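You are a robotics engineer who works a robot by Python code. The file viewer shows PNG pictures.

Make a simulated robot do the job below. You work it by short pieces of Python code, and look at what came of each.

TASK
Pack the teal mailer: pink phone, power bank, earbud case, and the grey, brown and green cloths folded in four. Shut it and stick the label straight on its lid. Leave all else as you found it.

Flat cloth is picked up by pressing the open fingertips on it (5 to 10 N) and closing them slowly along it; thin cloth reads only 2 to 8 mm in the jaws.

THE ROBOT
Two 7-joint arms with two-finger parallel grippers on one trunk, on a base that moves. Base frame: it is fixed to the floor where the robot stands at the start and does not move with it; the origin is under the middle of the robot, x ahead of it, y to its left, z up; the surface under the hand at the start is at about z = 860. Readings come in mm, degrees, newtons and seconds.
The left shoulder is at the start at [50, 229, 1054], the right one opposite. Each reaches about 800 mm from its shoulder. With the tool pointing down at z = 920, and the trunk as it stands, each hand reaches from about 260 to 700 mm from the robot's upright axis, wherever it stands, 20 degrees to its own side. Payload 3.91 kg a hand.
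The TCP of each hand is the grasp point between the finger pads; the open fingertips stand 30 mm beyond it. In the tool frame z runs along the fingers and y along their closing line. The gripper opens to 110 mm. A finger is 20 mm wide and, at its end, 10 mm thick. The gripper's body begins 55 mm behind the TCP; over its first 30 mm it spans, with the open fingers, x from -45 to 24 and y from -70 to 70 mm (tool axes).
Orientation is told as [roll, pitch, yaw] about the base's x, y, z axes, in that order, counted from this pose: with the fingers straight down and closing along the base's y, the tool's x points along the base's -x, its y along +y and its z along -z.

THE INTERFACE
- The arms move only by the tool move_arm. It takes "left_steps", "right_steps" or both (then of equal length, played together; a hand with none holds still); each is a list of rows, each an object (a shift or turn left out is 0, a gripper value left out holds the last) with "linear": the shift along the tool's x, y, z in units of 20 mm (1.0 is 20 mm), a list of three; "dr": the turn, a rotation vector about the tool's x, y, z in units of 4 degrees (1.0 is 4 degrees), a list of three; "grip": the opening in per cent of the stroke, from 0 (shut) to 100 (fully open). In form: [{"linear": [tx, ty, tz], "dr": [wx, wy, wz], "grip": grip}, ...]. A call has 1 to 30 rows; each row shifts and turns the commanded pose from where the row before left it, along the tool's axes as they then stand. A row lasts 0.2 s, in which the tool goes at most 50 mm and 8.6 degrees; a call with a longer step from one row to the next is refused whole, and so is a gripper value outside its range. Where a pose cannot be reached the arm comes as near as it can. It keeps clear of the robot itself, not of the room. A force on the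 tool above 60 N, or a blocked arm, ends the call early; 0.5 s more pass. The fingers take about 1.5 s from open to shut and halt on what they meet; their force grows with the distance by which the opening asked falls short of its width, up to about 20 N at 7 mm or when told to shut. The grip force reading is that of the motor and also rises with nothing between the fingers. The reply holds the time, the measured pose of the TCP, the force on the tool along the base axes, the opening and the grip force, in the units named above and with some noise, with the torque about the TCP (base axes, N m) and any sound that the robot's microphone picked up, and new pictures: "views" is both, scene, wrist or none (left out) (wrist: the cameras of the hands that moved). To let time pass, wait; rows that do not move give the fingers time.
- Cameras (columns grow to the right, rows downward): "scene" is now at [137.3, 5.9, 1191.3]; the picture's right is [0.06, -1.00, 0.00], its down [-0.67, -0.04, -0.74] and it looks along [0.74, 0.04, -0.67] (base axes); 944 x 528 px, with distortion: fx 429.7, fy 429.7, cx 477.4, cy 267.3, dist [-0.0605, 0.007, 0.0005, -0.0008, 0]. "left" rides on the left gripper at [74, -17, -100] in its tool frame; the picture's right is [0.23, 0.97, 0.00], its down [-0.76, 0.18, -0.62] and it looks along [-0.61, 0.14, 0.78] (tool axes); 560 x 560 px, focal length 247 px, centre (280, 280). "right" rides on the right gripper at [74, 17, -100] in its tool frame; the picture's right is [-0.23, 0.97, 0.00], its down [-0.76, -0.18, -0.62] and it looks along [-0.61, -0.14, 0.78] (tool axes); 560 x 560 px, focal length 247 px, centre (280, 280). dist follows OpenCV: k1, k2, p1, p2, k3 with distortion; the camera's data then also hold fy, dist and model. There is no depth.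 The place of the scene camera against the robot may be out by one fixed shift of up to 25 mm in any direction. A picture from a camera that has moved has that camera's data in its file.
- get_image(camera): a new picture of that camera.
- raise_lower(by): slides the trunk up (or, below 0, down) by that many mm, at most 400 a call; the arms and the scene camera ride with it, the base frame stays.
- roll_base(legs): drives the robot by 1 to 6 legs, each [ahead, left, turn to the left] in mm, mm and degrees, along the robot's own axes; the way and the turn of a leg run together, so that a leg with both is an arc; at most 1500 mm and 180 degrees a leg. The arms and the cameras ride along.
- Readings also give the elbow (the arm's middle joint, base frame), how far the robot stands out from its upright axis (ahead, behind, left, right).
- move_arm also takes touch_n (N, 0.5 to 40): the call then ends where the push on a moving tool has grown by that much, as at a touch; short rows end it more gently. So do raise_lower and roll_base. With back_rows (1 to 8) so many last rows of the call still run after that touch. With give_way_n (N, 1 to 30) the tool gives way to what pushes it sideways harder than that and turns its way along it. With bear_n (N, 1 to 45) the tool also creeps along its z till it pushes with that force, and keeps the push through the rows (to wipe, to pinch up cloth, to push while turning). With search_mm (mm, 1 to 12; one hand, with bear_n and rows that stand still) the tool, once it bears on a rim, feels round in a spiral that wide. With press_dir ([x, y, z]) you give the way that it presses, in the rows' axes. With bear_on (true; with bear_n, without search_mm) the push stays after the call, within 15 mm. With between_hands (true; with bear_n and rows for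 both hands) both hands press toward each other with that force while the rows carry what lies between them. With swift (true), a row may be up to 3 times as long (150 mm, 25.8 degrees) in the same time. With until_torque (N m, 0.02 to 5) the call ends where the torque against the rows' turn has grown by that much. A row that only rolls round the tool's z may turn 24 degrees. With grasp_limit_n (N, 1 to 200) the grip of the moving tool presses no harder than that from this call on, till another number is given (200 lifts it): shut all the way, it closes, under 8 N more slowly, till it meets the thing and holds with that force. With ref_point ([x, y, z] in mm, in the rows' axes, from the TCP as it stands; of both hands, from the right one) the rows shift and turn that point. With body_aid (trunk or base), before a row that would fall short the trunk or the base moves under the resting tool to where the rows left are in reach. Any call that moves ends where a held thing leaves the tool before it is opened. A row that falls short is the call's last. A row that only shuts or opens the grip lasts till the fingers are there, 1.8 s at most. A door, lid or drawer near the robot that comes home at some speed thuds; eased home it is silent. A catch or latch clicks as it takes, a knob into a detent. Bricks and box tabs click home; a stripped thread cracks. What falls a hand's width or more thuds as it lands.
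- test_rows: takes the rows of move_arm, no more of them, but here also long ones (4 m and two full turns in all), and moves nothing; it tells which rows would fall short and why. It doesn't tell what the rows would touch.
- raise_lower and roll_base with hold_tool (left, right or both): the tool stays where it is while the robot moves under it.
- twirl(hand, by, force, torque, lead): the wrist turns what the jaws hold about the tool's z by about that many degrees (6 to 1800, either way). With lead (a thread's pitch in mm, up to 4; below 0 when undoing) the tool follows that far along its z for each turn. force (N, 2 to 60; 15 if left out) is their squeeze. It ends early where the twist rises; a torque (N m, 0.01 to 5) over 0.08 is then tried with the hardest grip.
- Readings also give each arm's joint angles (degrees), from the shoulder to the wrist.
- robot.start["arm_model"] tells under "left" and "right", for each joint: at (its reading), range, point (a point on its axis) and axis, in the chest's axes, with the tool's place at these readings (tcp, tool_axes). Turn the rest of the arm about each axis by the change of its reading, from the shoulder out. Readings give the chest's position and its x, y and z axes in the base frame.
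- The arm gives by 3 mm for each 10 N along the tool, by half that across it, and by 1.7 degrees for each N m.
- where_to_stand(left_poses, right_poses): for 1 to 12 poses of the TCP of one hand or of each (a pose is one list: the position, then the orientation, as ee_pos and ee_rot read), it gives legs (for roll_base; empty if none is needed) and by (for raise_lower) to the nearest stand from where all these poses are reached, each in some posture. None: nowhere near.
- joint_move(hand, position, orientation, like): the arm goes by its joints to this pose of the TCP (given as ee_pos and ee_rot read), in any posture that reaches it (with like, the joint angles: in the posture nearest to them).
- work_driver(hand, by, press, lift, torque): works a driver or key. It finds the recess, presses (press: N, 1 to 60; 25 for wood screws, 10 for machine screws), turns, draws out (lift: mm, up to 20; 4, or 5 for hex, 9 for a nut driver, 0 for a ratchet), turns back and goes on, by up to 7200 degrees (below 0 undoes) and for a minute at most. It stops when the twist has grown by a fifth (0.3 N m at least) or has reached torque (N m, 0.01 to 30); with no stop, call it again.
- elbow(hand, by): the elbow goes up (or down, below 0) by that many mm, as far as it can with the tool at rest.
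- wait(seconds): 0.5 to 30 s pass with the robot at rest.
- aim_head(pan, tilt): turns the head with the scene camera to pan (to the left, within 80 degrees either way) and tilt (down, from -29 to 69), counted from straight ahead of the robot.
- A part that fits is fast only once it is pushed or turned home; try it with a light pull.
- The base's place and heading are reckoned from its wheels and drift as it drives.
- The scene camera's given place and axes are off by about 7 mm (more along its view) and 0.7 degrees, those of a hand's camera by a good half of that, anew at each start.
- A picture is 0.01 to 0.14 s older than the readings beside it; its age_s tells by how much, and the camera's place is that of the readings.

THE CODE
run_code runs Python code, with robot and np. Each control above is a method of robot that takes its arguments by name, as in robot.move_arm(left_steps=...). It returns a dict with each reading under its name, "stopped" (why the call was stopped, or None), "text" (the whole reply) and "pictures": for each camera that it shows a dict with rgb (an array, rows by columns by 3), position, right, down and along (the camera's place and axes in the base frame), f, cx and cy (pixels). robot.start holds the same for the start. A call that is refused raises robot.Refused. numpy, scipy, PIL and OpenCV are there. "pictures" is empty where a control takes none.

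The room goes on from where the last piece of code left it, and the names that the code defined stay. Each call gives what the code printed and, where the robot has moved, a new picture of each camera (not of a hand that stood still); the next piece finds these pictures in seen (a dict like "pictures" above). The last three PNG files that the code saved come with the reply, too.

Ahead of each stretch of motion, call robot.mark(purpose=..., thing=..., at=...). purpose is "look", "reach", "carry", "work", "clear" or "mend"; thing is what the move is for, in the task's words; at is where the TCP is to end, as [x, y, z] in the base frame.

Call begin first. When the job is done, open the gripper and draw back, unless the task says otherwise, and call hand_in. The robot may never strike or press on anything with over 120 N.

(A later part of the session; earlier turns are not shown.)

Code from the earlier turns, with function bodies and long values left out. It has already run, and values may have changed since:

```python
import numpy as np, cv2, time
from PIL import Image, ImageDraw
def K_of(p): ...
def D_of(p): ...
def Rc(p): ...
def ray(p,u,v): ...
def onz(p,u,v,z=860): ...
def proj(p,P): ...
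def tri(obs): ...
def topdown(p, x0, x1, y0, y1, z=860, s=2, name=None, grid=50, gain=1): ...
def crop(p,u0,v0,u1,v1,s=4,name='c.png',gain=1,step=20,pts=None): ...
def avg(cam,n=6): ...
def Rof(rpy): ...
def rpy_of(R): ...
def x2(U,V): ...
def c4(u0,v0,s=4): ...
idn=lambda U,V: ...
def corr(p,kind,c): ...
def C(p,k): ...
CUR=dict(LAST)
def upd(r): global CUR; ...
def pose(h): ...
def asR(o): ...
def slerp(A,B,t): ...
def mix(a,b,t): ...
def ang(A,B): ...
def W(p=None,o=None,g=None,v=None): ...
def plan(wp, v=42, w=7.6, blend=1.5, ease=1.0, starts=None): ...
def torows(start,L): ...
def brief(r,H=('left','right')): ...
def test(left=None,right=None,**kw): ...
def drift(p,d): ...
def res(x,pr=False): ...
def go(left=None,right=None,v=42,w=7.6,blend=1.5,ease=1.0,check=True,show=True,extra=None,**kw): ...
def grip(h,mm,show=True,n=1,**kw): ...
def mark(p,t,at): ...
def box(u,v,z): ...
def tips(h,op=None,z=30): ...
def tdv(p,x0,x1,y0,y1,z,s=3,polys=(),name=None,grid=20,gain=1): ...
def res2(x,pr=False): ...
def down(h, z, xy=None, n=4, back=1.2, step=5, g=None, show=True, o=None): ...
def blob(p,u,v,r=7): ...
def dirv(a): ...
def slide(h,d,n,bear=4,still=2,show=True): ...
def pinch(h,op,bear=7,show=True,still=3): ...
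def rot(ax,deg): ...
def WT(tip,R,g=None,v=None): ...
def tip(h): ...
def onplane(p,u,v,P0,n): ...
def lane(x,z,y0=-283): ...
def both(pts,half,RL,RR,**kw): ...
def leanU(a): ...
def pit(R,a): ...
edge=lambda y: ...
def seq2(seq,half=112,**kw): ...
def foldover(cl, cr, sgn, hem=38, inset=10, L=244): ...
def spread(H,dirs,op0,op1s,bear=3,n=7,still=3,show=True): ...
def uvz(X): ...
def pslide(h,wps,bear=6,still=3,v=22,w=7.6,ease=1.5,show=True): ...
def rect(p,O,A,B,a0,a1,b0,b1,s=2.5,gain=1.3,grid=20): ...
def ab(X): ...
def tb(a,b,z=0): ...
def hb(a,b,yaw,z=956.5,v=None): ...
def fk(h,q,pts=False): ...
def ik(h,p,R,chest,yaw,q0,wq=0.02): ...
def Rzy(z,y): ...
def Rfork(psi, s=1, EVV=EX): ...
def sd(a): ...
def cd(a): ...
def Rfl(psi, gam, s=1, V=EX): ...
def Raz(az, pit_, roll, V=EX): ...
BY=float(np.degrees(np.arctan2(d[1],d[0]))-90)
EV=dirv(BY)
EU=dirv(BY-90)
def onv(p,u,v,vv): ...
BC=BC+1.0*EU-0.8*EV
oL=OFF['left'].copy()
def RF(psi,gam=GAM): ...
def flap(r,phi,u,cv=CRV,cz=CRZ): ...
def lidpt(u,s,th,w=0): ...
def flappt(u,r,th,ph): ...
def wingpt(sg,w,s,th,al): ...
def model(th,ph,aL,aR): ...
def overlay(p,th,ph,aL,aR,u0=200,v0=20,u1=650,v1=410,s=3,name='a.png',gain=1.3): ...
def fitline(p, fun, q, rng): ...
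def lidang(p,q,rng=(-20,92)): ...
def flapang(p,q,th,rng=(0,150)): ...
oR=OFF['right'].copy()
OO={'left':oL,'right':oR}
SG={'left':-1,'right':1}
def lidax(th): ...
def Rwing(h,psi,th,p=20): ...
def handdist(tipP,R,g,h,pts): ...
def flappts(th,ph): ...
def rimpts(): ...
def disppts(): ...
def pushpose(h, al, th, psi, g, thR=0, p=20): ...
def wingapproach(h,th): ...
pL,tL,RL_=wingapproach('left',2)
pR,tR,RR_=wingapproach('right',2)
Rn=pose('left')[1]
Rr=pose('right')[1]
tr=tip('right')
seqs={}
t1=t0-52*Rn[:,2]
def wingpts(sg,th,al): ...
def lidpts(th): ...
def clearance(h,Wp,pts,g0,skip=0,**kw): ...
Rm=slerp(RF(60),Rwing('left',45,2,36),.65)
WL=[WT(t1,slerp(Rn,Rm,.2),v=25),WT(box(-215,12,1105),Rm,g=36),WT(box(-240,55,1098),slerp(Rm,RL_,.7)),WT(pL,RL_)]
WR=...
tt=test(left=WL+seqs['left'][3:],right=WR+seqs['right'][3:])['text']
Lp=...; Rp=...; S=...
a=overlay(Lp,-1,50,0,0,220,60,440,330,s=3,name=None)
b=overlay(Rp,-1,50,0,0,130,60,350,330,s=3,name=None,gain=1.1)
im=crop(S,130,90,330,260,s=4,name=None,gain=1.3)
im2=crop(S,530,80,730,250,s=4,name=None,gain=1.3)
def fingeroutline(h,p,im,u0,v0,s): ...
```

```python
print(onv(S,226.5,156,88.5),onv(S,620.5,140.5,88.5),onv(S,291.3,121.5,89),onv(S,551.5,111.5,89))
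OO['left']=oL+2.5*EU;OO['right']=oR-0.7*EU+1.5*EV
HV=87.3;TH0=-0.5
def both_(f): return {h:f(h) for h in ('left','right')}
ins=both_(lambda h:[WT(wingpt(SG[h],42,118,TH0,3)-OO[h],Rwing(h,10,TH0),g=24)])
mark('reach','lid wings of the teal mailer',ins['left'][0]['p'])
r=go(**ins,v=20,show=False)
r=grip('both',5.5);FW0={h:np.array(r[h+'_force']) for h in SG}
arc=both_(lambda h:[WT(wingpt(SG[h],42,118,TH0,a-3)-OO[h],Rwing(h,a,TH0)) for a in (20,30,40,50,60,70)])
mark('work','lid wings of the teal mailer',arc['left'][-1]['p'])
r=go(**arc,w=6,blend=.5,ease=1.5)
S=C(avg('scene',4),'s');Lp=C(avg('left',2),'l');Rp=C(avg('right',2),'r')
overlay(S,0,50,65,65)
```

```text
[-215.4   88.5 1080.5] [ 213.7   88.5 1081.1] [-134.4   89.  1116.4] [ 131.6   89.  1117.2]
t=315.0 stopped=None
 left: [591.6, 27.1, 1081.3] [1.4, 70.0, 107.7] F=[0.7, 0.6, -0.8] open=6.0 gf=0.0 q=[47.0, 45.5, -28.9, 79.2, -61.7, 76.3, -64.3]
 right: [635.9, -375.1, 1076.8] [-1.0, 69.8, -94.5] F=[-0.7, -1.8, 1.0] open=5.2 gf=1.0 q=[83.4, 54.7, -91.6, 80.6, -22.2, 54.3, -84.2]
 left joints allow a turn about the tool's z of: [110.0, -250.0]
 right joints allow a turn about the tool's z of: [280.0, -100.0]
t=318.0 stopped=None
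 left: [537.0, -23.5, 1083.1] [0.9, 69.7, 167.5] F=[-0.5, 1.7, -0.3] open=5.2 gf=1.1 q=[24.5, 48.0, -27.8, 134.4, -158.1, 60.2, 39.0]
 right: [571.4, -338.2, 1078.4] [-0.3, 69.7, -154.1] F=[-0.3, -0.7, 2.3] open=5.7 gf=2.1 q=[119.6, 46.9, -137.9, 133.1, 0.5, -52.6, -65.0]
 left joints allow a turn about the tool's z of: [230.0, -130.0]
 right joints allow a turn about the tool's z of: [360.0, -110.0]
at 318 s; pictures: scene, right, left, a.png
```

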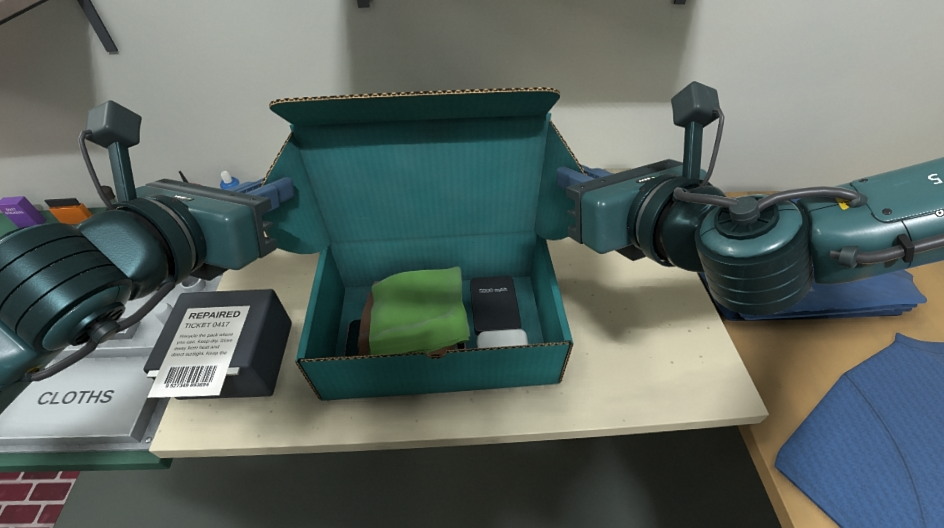

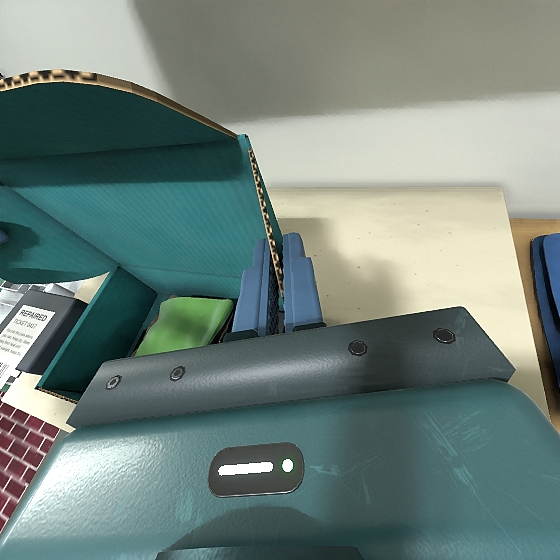

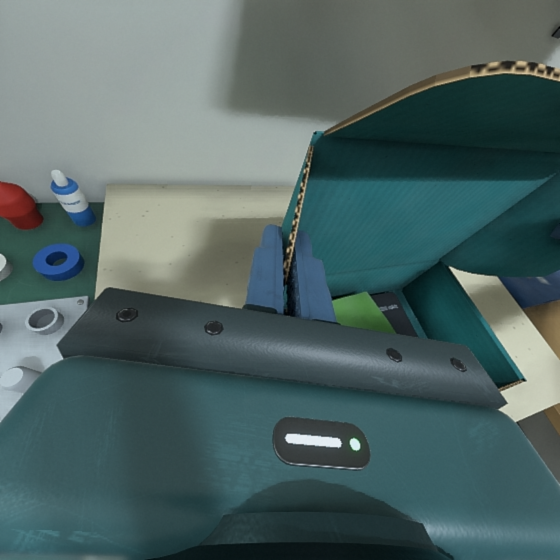

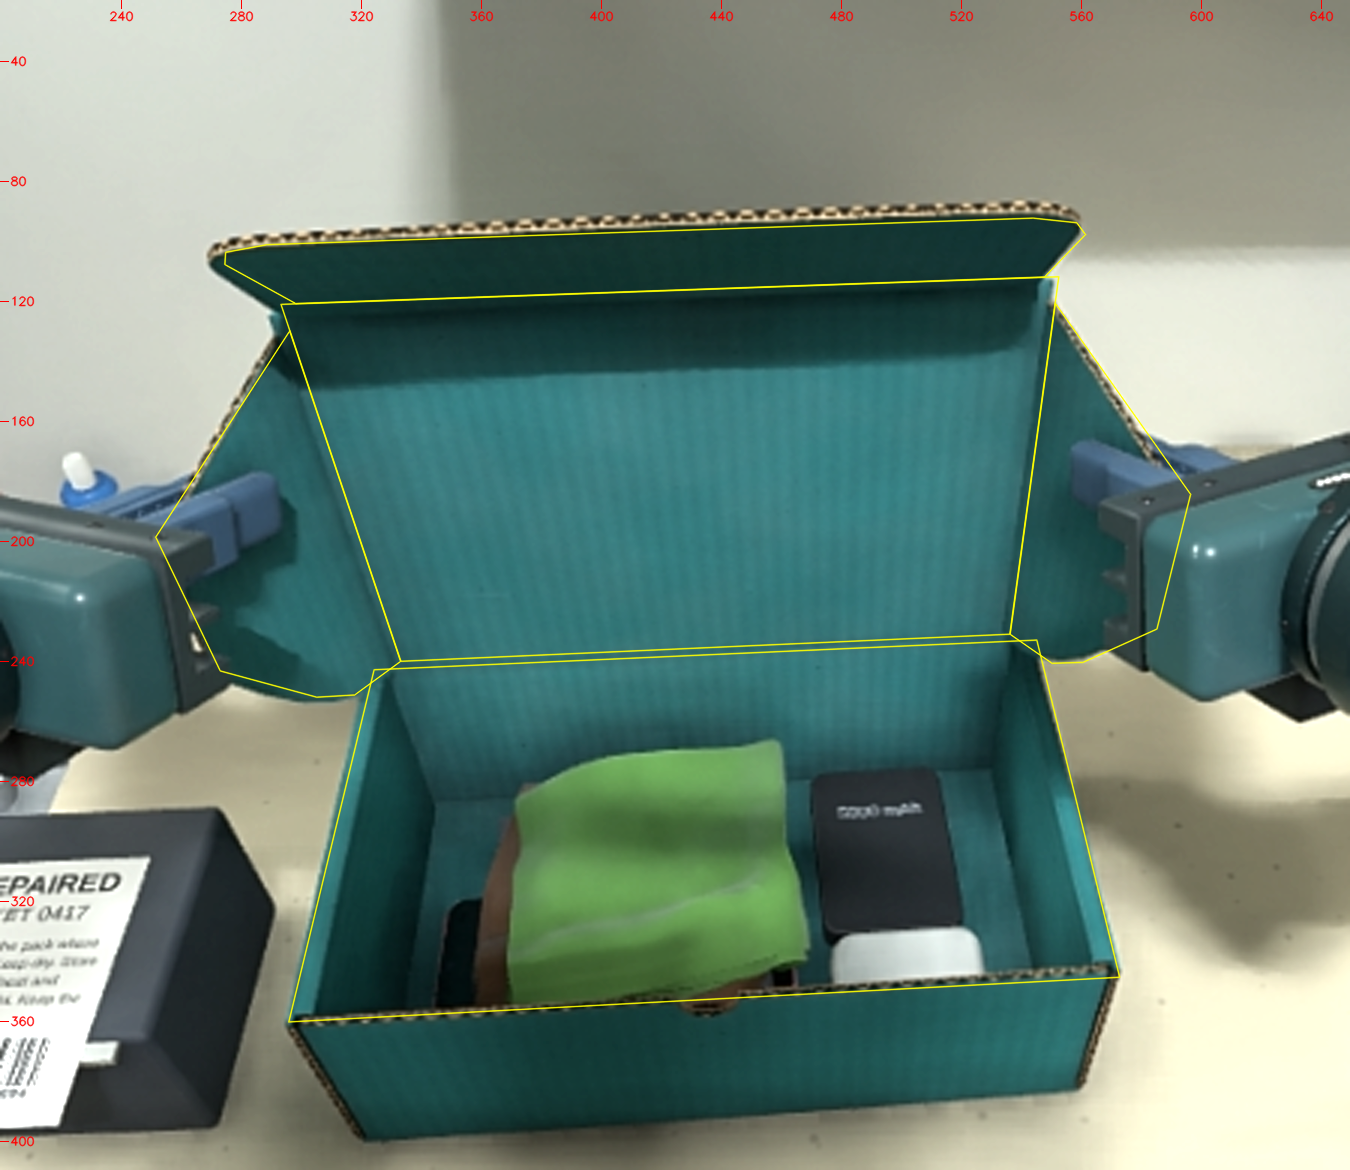

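```python
def refit(p,fl,fr,z=948):
    global BY,EV,EU,BC
    A=onz(p,*fl,z);B=onz(p,*fr,z);d=A-B
    BY=float(np.degrees(np.arctan2(d[1],d[0]))-90);EV=dirv(BY);EU=dirv(BY-90);BC=(A+B)/2*[1,1,0]+86*EV
    print('box',round(BY,2),np.round(BC,1),round(np.linalg.norm(d),1))
ims=[crop(S,280,335,340,410,s=8,name=None,gain=1.5,step=10),crop(S,535,330,595,405,s=8,name=None,gain=1.5,step=10)]
Image.fromarray(np.hstack(ims)).save('a.png')
print(BY,BC)
print(onv(S,289,124.5,85),onv(S,550.5,112.5,87))
```

```text
6.342575259575554 [ 533.19 -183.91    0.  ]
[-136.3   85.  1116.4] [ 130.2   87.  1118.2]
at 318 s; pictures: a.png
```

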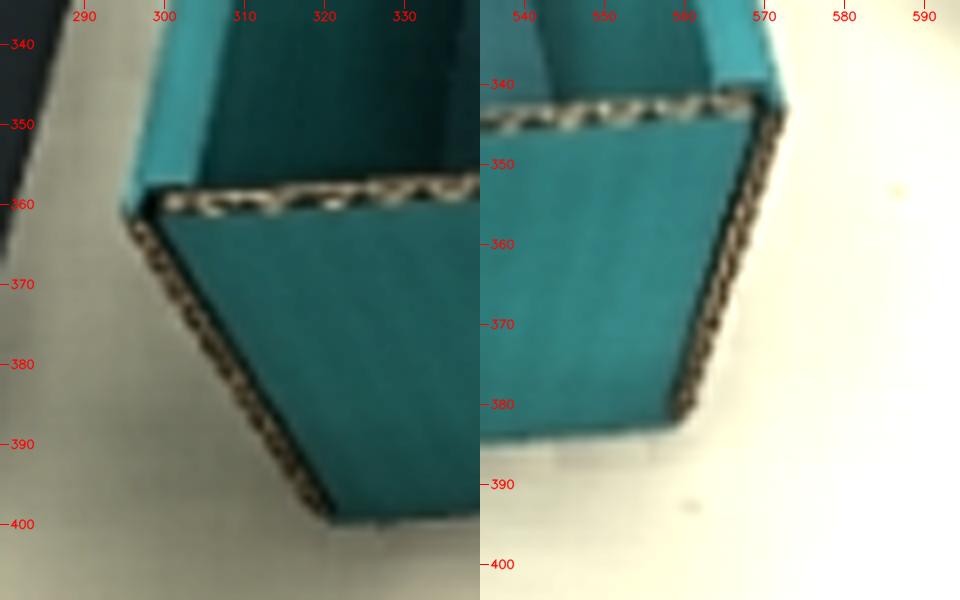

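```python
refit(S,(294.7,361.3),(573.2,342.8));HV=86.5
print(onv(S,289,124.5,86),onv(S,550.5,112.5,86))
def runL(L,check=True,**kw):
    rows={h:torows(pose(h),L[h]) for h in L}
    if check:
        t=robot.test_rows(**{h+'_steps':rows[h] for h in L})['text']
        if not t.startswith('every'): raise RuntimeError(t)
    r=upd(robot.move_arm(**{h+'_steps':rows[h] for h in L},**kw));brief(r,list(L));return r
def pp(h,al,th,psi,g,thR=0,du=0):
    t,R=pushpose(h,al,th,psi,g,thR);return (t-OO[h]-30*R[:,2]-SG[h]*du*EU,R,g)
for h in SG: print(h,np.round(pp(h,67,0.5,70,5.5)[0]-pose(h)[0],1))
prof=[(69,68,11),(72,66,16),(75,63,21),(78,60,26),(81,57,31),(84,53,36),(87,50,41),(89.5,47,44),(91,45,44),(92,44,44)]
Lw={h:[pp(h,al,0.5,psi,g) for al,psi,g in prof] for h in SG}
Lfull={h:Lw[h]+[pp(h,95,th,44-9*th/56,44) for th in range(4,57,4)] for h in SG}
print(robot.test_rows(**{h+'_steps':torows(pose(h),Lfull[h]) for h in SG})['text'])
```

```text
box 7.18 [ 533.7 -182.9    0. ] 289.9
[-134.    86.  1116.6] [ 132.8   86.  1117.4]
left [-3.7 -0.3 -2.3]
right [ 0.5  2.6 -1.8]
every row is in reach
at 318 s; pictures: scene
```

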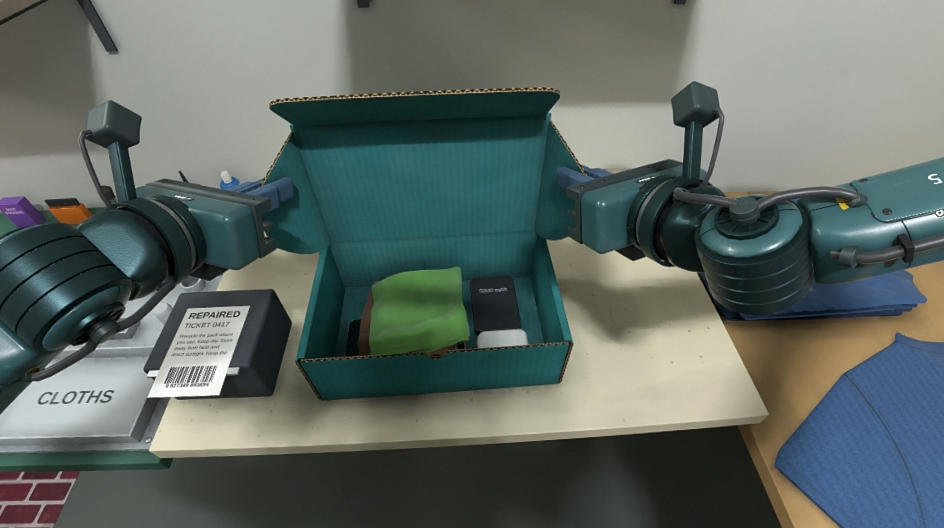

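```python
DD={}
for h in SG:
    d=pose(h)[0]-pp(h,67,0.5,70,5.5)[0];DD[h]=d-EU*(d@EU);print(h,np.round(DD[h],1),round(d@EU,1))
def pq(h,*a,**k):
    p,R,g=pp(h,*a,**k);return (p+DD[h],R,g)
Lw={h:[pq(h,al,0.5,psi,g) for al,psi,g in prof] for h in SG}
mark('work','lid wings of the teal mailer',Lw['left'][-1][0])
r=runL(Lw)
S=C(avg('scene',4),'s');Lp=C(avg('left',2),'l');Rp=C(avg('right',2),'r')
overlay(S,0.5,50,92,92)
```

```text
left [3.7 0.5 2.3] 0.1
right [-0.8 -0.1  1.8] 2.5
t=320.6 stopped=None
 left: [529.9, -40.4, 1083.0] [-0.6, 69.9, 140.8] F=[-0.3, 3.2, -0.4] open=45.2 gf=1.6 q=[31.3, 62.0, -34.1, 126.7, -117.8, 34.7, 8.7]
 right: [559.3, -321.2, 1078.2] [-0.8, 69.8, -127.9] F=[0.5, -3.4, -0.4] open=45.2 gf=0.9 q=[112.1, 59.7, -128.9, 125.8, -7.2, -14.7, -79.2]
 left joints allow a turn about the tool's z of: [240.0, -210.0]
 right joints allow a turn about the tool's z of: [360.0, -130.0]
at 321 s; pictures: scene, right, left, a.png
```

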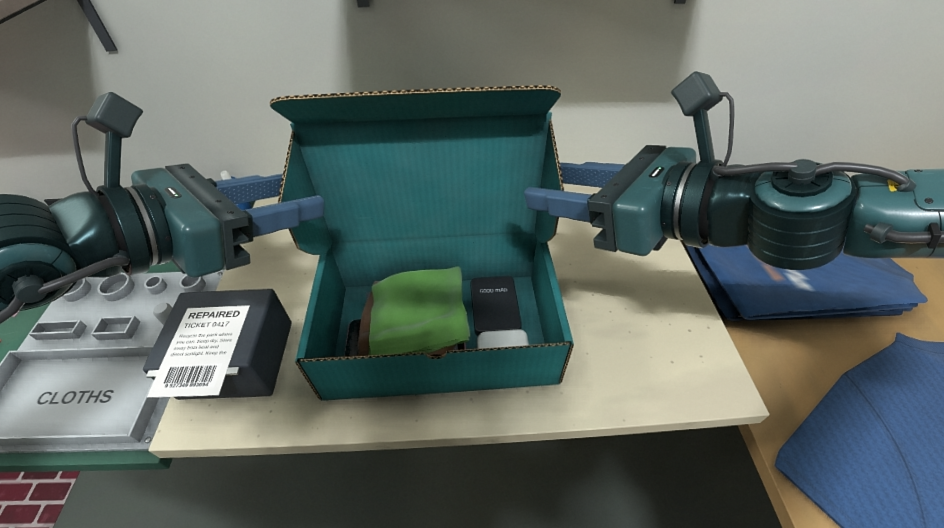

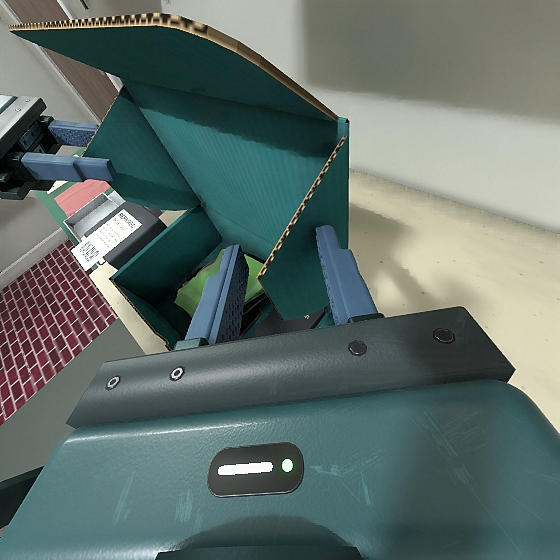

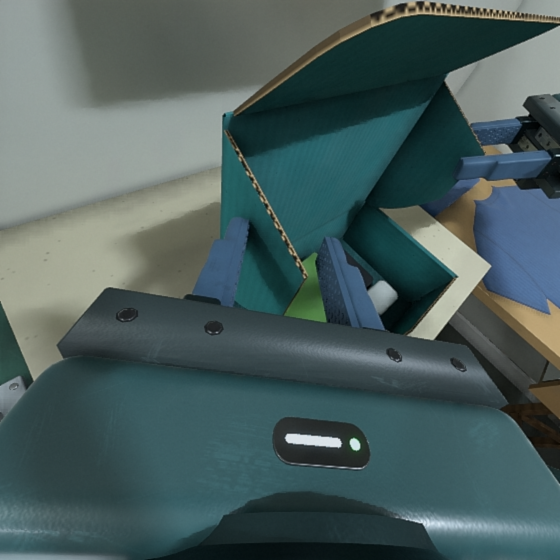

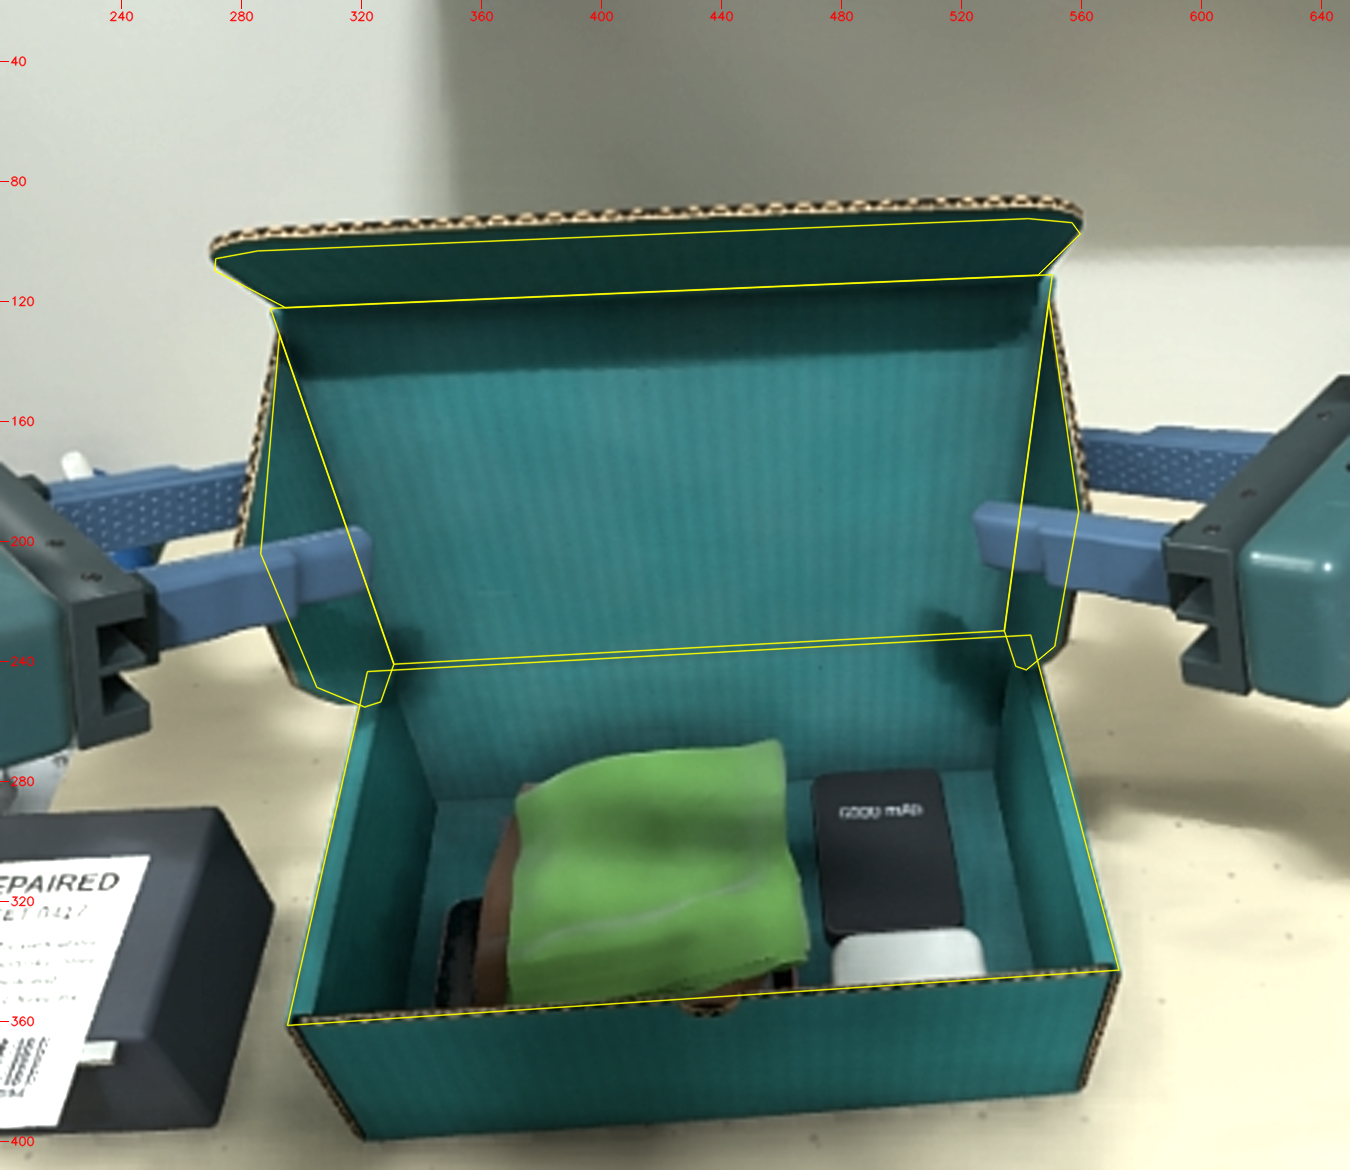

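```python
a=crop(Lp,200,100,340,300,s=5,name=None,gain=1.5,step=10);b=crop(Rp,230,100,370,300,s=5,name=None,gain=1.3,step=10)
Image.fromarray(np.hstack([a,b])).save('a.png')
a=crop(S,265,110,345,275,s=6,name=None,gain=1.5,step=10);b=crop(S,510,100,590,265,s=6,name=None,gain=1.5,step=10)
Image.fromarray(np.hstack([a,b])).save('b.png')
for P,q0,q1 in((Lp,(227,129),(305,278)),(Rp,(345,139),(260,277))):
    A=uvz(onz(P,*q0,1110));B=uvz(onz(P,*q1,1081));print(A,B,np.degrees(np.arctan2(A[1]-B[1],abs(B[0])-abs(A[0]))),np.linalg.norm((A-B)[:2]))
```

```text
[-126.5   87.4 1110. ] [-135.7    4.  1081. ] 83.70505366151568 83.90589967338411
[ 132.8   81.5 1110. ] [ 132.2    3.2 1081. ] 90.43903952568168 78.30229881682912
at 321 s; pictures: a.png, b.png
```

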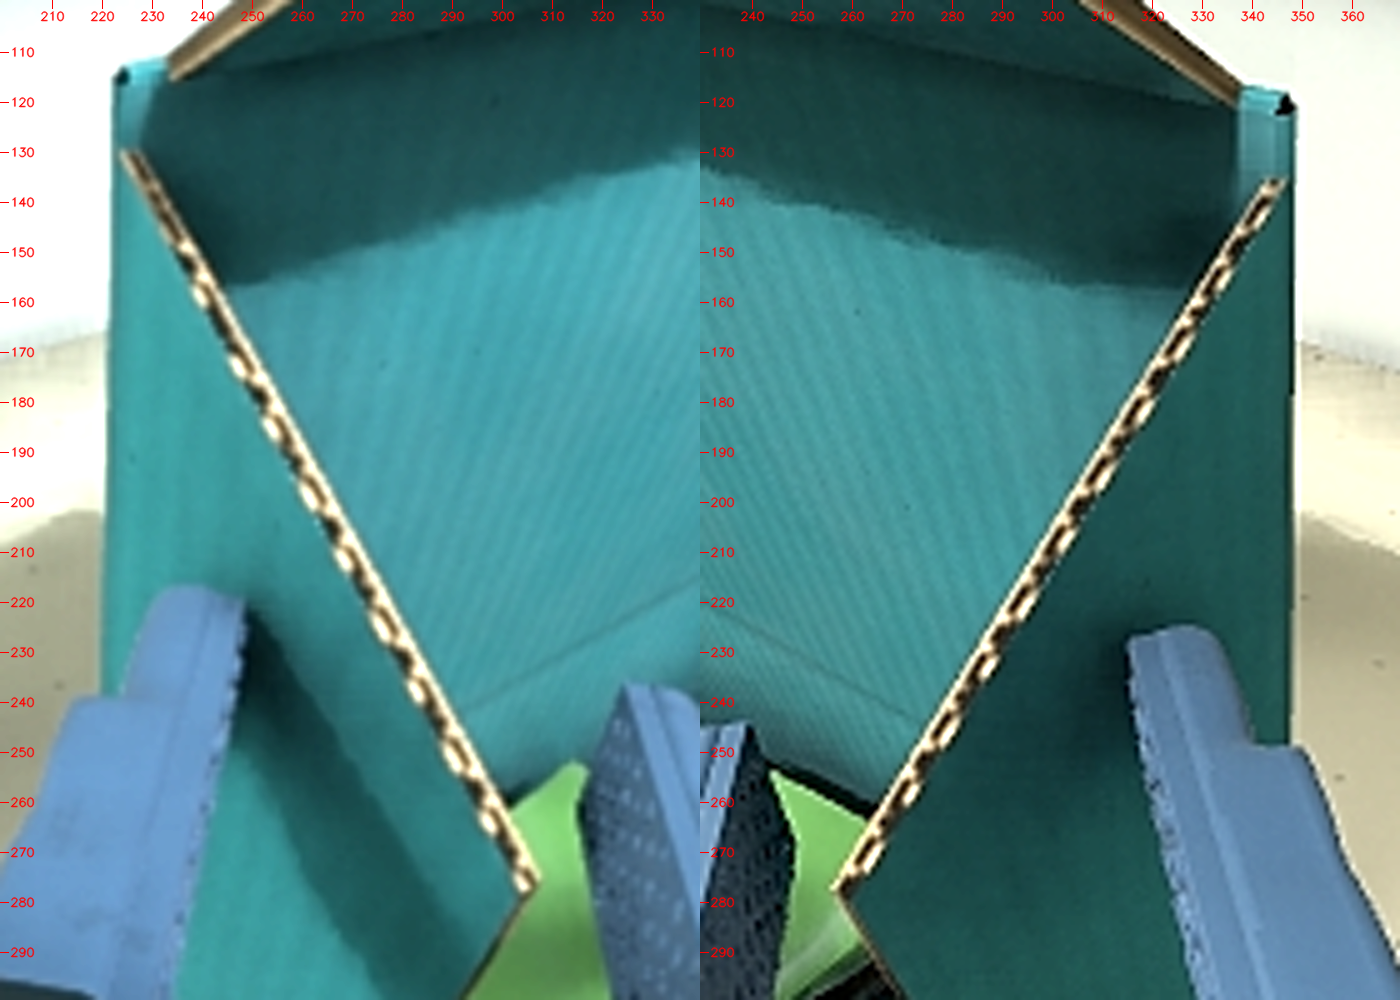

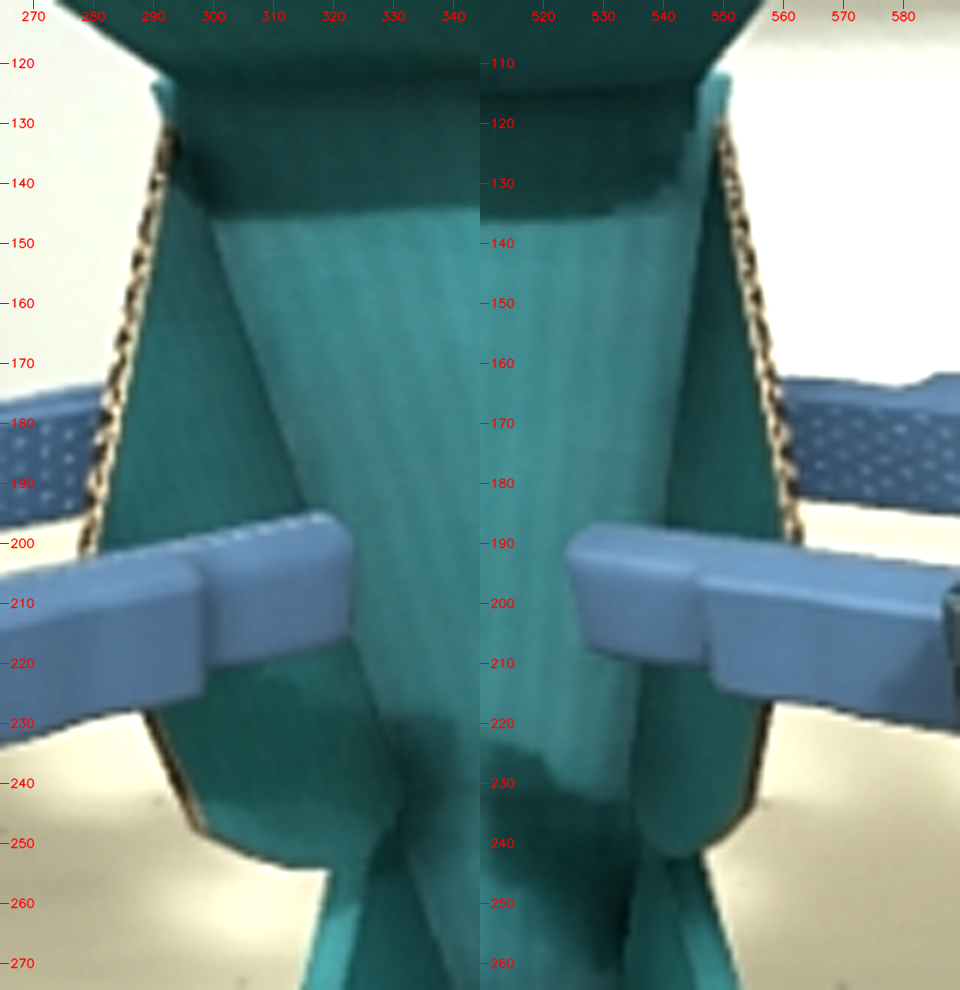

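```python
def wingang(p,sg,q0,q1,th):
    # q0: pixel of wing top edge at the crease, q1: a pixel farther along that edge
    A=wingpt(sg,0,159,th,0);sh=np.array(q0)-proj(p,A)[0]
    return np.round(sh,1),fitline(p,lambda a:[A,wingpt(sg,82,131,th,a)],np.array(q1)-sh,(50,120))
print(wingang(S,-1,(292.5,130.5),(279,201),0),wingang(S,1,(550,119.5),(562,189),0))
print(wingang(Lp,-1,(225.5,130),(305,276),0),wingang(Rp,1,(344.5,136),(258.5,276),0))
```

```text
(array([-0. ,  1.1]), (np.float64(0.11), np.float64(87.25))) (array([1.2, 1.3]), (np.float64(0.08), np.float64(90.75)))
(array([ 6.3, -2. ]), (np.float64(0.12), np.float64(84.75))) (array([-4.6,  2.8]), (np.float64(0.24), np.float64(89.25)))
at 321 s; pictures: none, as the robot has not moved
```

```python
AL={'left':101.,'right':98.}
Lw={h:[pq(h,92+(AL[h]-92)*f,th,44,48) for f,th in [(.3,.7),(.7,2),(1,4.5),(1,8),(1,11),(1,12.5)]] for h in SG}
mark('work','lid of the teal mailer',Lw['left'][-1][0])
r=runL(Lw)
S=C(avg('scene',4),'s');Lp=C(avg('left',2),'l');Rp=C(avg('right',2),'r')
overlay(S,12.5,48,96,96)
```

```text
t=322.3 stopped=None
 left: [502.6, -53.1, 1071.5] [-0.5, 69.9, 140.5] F=[-0.4, 1.8, -0.8] open=48.6 gf=0.2 q=[26.1, 63.9, -33.5, 132.1, -125.1, 33.1, 14.9]
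 right: [530.9, -317.5, 1067.1] [0.3, 70.2, -126.5] F=[-0.3, -2.5, 0.2] open=48.6 gf=0.7 q=[109.0, 61.7, -128.3, 131.1, -10.3, -19.1, -80.1]
 left joints allow a turn about the tool's z of: [240.0, -200.0]
 right joints allow a turn about the tool's z of: [360.0, -120.0]
at 322 s; pictures: scene, right, left, a.png
```

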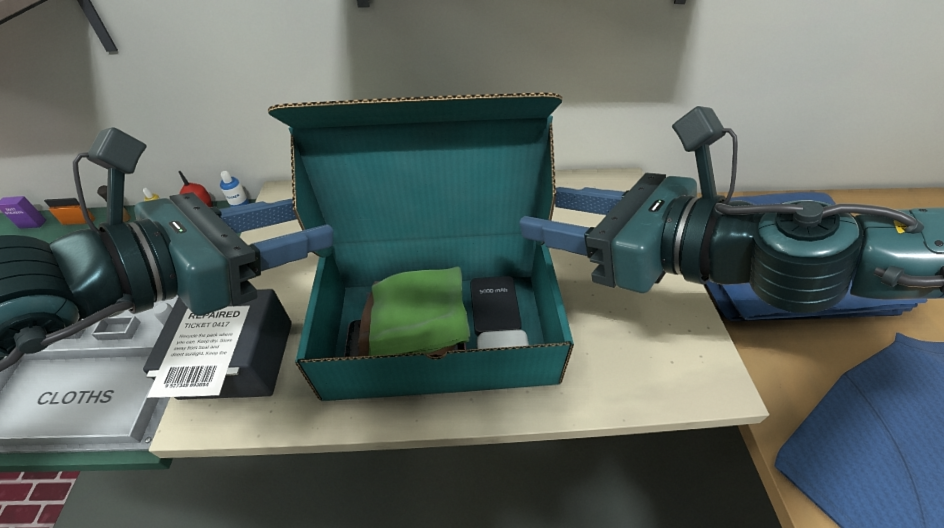

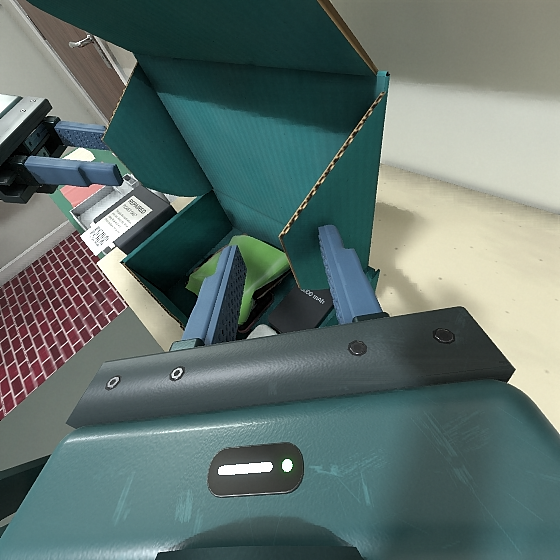

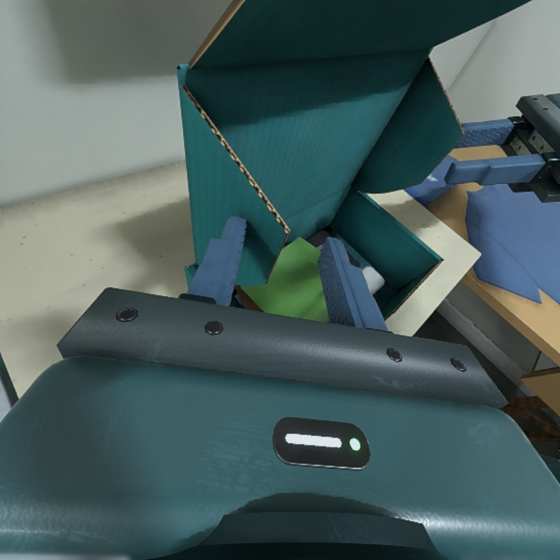

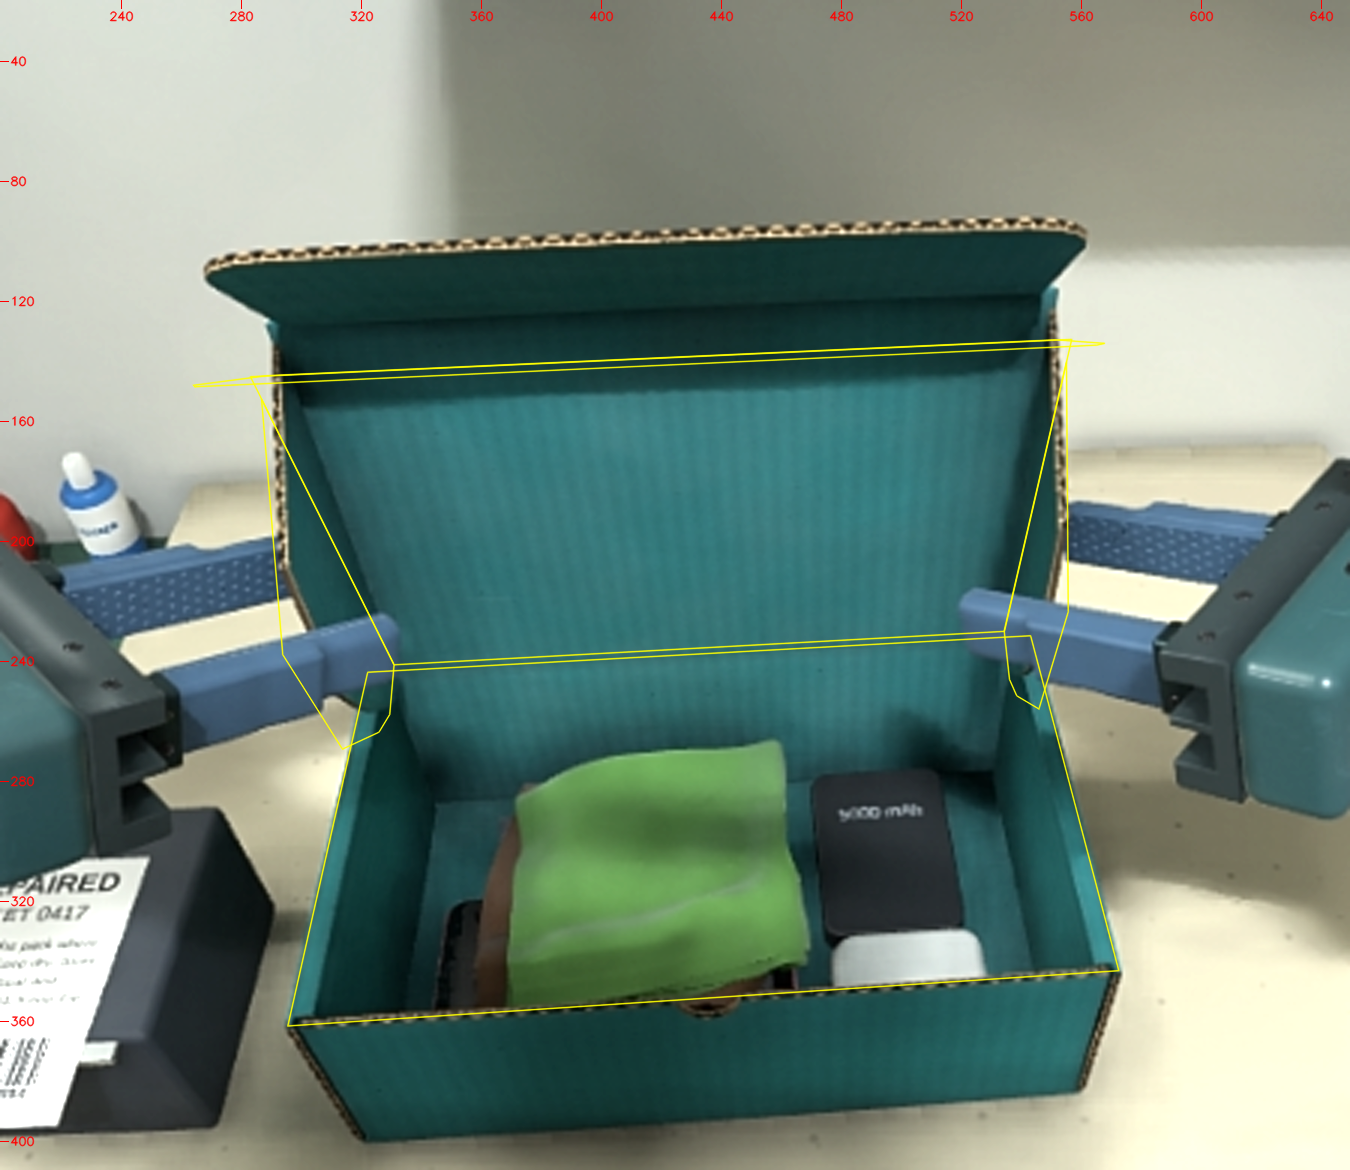

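```python
S=C(avg('scene',10),'s');Lp=C(avg('left',8),'l');Rp=C(avg('right',8),'r')
a=crop(Lp,330,140,450,270,s=6,name=None,gain=2.2,step=10);b=crop(Rp,120,140,240,270,s=6,name=None,gain=2.0,step=10)
Image.fromarray(np.hstack([a,b])).save('a.png')
a=crop(S,280,195,360,285,s=8,name=None,gain=1.8,step=10);b=crop(S,500,185,580,275,s=8,name=None,gain=1.8,step=10)
Image.fromarray(np.hstack([a,b])).save('b.png')
print(lidang(S,(420,122)))
print(wingang(S,-1,(291.5,134.5),(294,207),3),wingang(S,1,(550.5,123.5),(555,196),3))
print(CUR['left_force'],CUR['right_force'],CUR['left_torque'],CUR['right_torque'])
```

```text
(np.float64(0.05), np.float64(3.75))
(array([0.6, 0.2]), (np.float64(0.12), np.float64(96.75))) (array([0.2, 0.7]), (np.float64(0.01), np.float64(95.25)))
[-0.4, 1.8, -0.8] [-0.3, -2.5, 0.2] [-0.07, -0.09, 0.08] [0.04, -0.02, -0.02]
at 322 s; pictures: a.png, b.png
```

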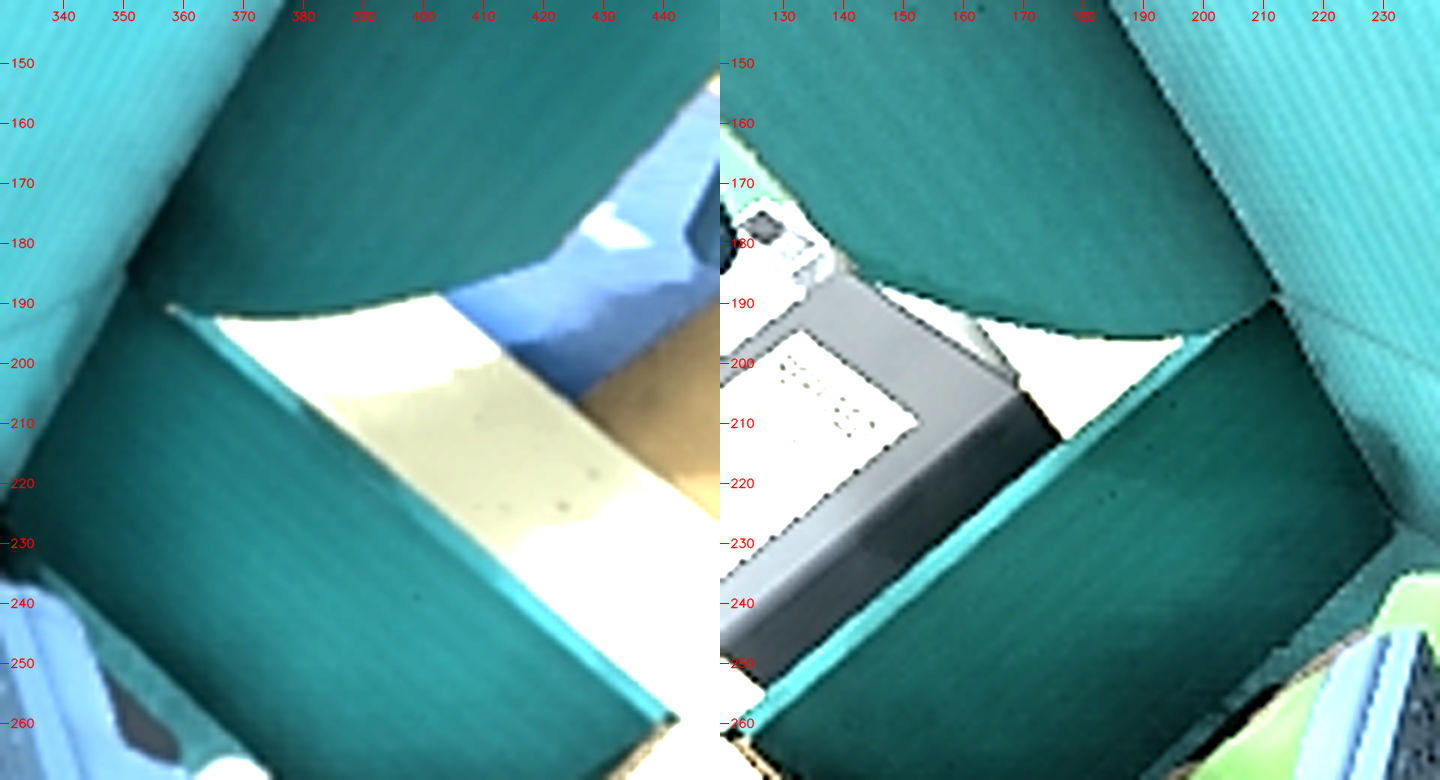

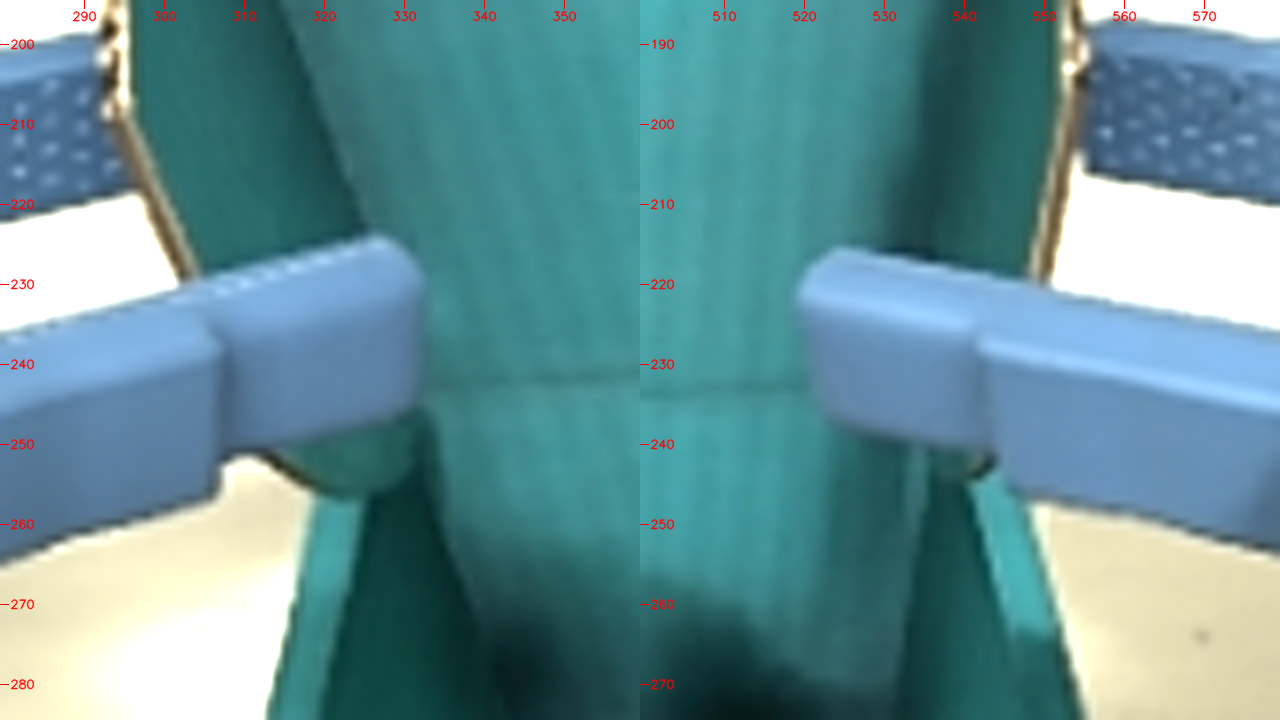

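```python
def cf(h,x,f,s,psi,g,th,p=20):
    # rear finger's inner upper tip corner at (x outward from the crease, f forward, s up the lid) in the lid frame at th
    R=Rwing(h,psi,th,p);Sx_,Wd=lidax(th);X=SG[h]*EU
    yo=R[:,1]*np.sign(R[:,1]@(sd(psi)*X-cd(psi)*Wd))
    t=lidpt(SG[h]*(132+x),s,th,f)-10*R[:,0]-g/2*yo
    return (t-OO[h]-30*R[:,2],R,g)
def lidco(h,th=0):
    P,R=pose(h);g=CUR[h+'_opening'];Sx_,Wd=lidax(th);yo=R[:,1]*np.sign(-R[:,1]@Wd)
    c=P+OO[h]+30*R[:,2]+10*R[:,0]+g/2*yo-lidpt(SG[h]*132,0,th);return np.round([c@EU*SG[h],c@Wd,c@Sx_],1)
for h in SG: print(h,lidco(h,0),lidco(h,3.75))
def interp(keys,ns):
    out=[]
    for a,b,n in zip(keys[:-1],keys[1:],ns):
        for i in range(n): out.append(np.array(a,float)+(np.array(b,float)-a)*(i+1)/n)
    return out
LT={}
for h in SG:
    x0,f0,s0=lidco(h,0)
    keys=[(x0,f0,s0,44,48),(x0+.5,f0-1,s0,40,48),(-1,50,118,-5,48),(2.5,27,121,-6,48),(5,9,126,-6,52),(5,-18,131,-6,60),(-11,-17,132,-12,60),(-13,-9,132,-12,54),(-13,-3,132,-12,48)]
    LT[h]=[cf(h,*k,0) for k in interp(keys,[1,6,2,2,3,3,1,1])]
LP={h:[cf(h,-13,-1.5,132,-12,47,th) for th in range(4,57,4)] for h in SG}
print(robot.test_rows(**{h+'_steps':torows(pose(h),LT[h]) for h in SG})['text'])
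print(robot.test_rows(**{h+'_steps':torows(pose(h),LT[h][::2]+LP[h]) for h in SG})['text'])
for h in SG:
    P,R,g=LP[h][-1];t=P+OO[h]+30*R[:,2]
    print(h,uvz(t),uvz(P-190*R[:,2]),'flap',min(handdist(t,R,g,h,flappts(56,50)).values()),'rim',handdist(t,R,g,h,rimpts()),'disp',min(handdist(t,R,g,h,disppts()).values()))
    P,R,g=LT[h][-4];print(' wrist',ab(P-190*R[:,2]),'cam',ab(P+R@[74,0,-105]))
```

```text
left [ -6.5  61.4 117.4] [ -6.5  53.6 121.2]
right [ -4.3  65.7 117.3] [ -4.3  57.9 121.3]
every row is in reach
every row is in reach
left [-127.2  -26.8 1002.3] [-330.7  -65.5 1082.3] flap 31.4 rim {'f+': 20.8, 'f-': 67.2, 'F+': 29.2, 'F-': 75.7, 'body': 79.4, 'cam': 134.1, 'wrist': 160.3} disp 30.2
 wrist [ 244.7   12.  1150.8] cam [ 228.6  -91.9 1191.2]
right [ 127.2  -26.8 1002.3] [ 329.   -66.1 1078.1] flap 31.4 rim {'f+': 67.2, 'f-': 20.8, 'F+': 75.7, 'F-': 29.2, 'body': 79.4, 'cam': 134.1, 'wrist': 160.3} disp 333.2
 wrist [ 258.  -665.7 1146.6] cam [ 237.6 -562.5 1187.1]
at 322 s; pictures: scene
```

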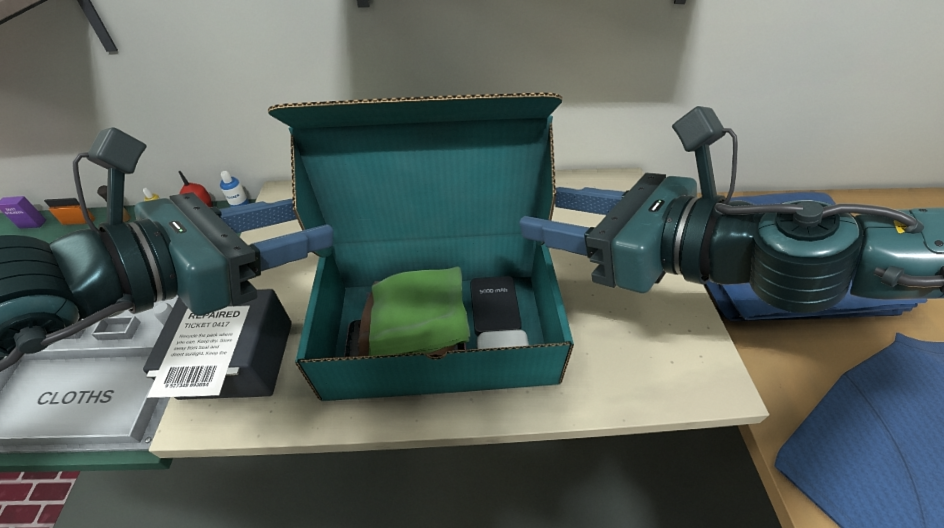

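```python
mark('mend','lid of the teal mailer',LT['left'][-1][0])
r=runL({h:LT[h][:14] for h in SG})
S=C(avg('scene',3),'s');Lp=C(avg('left',2),'l');Rp=C(avg('right',2),'r')
a=crop(Lp,180,90,400,330,s=3,name=None,gain=1.4);b=crop(Rp,170,90,390,330,s=3,name=None,gain=1.2)
Image.fromarray(np.hstack([a,b])).save('a.png')
```

```text
t=326.1 stopped=None
 left: [588.2, -1.7, 1085.3] [0.0, 70.4, 91.2] F=[-0.3, 2.3, 0.0] open=60.1 gf=0.0 q=[56.9, 40.5, -39.0, 68.7, -54.9, 87.5, -73.8]
 right: [631.5, -342.9, 1081.3] [0.1, 70.1, -76.5] F=[-2.5, -3.0, 1.9] open=60.6 gf=1.0 q=[92.8, 41.7, -107.5, 65.8, -8.3, 71.6, -97.9]
 left joints allow a turn about the tool's z of: [100.0, -260.0]
 right joints allow a turn about the tool's z of: [280.0, -90.0]
at 326 s; pictures: scene, right, left, a.png
```

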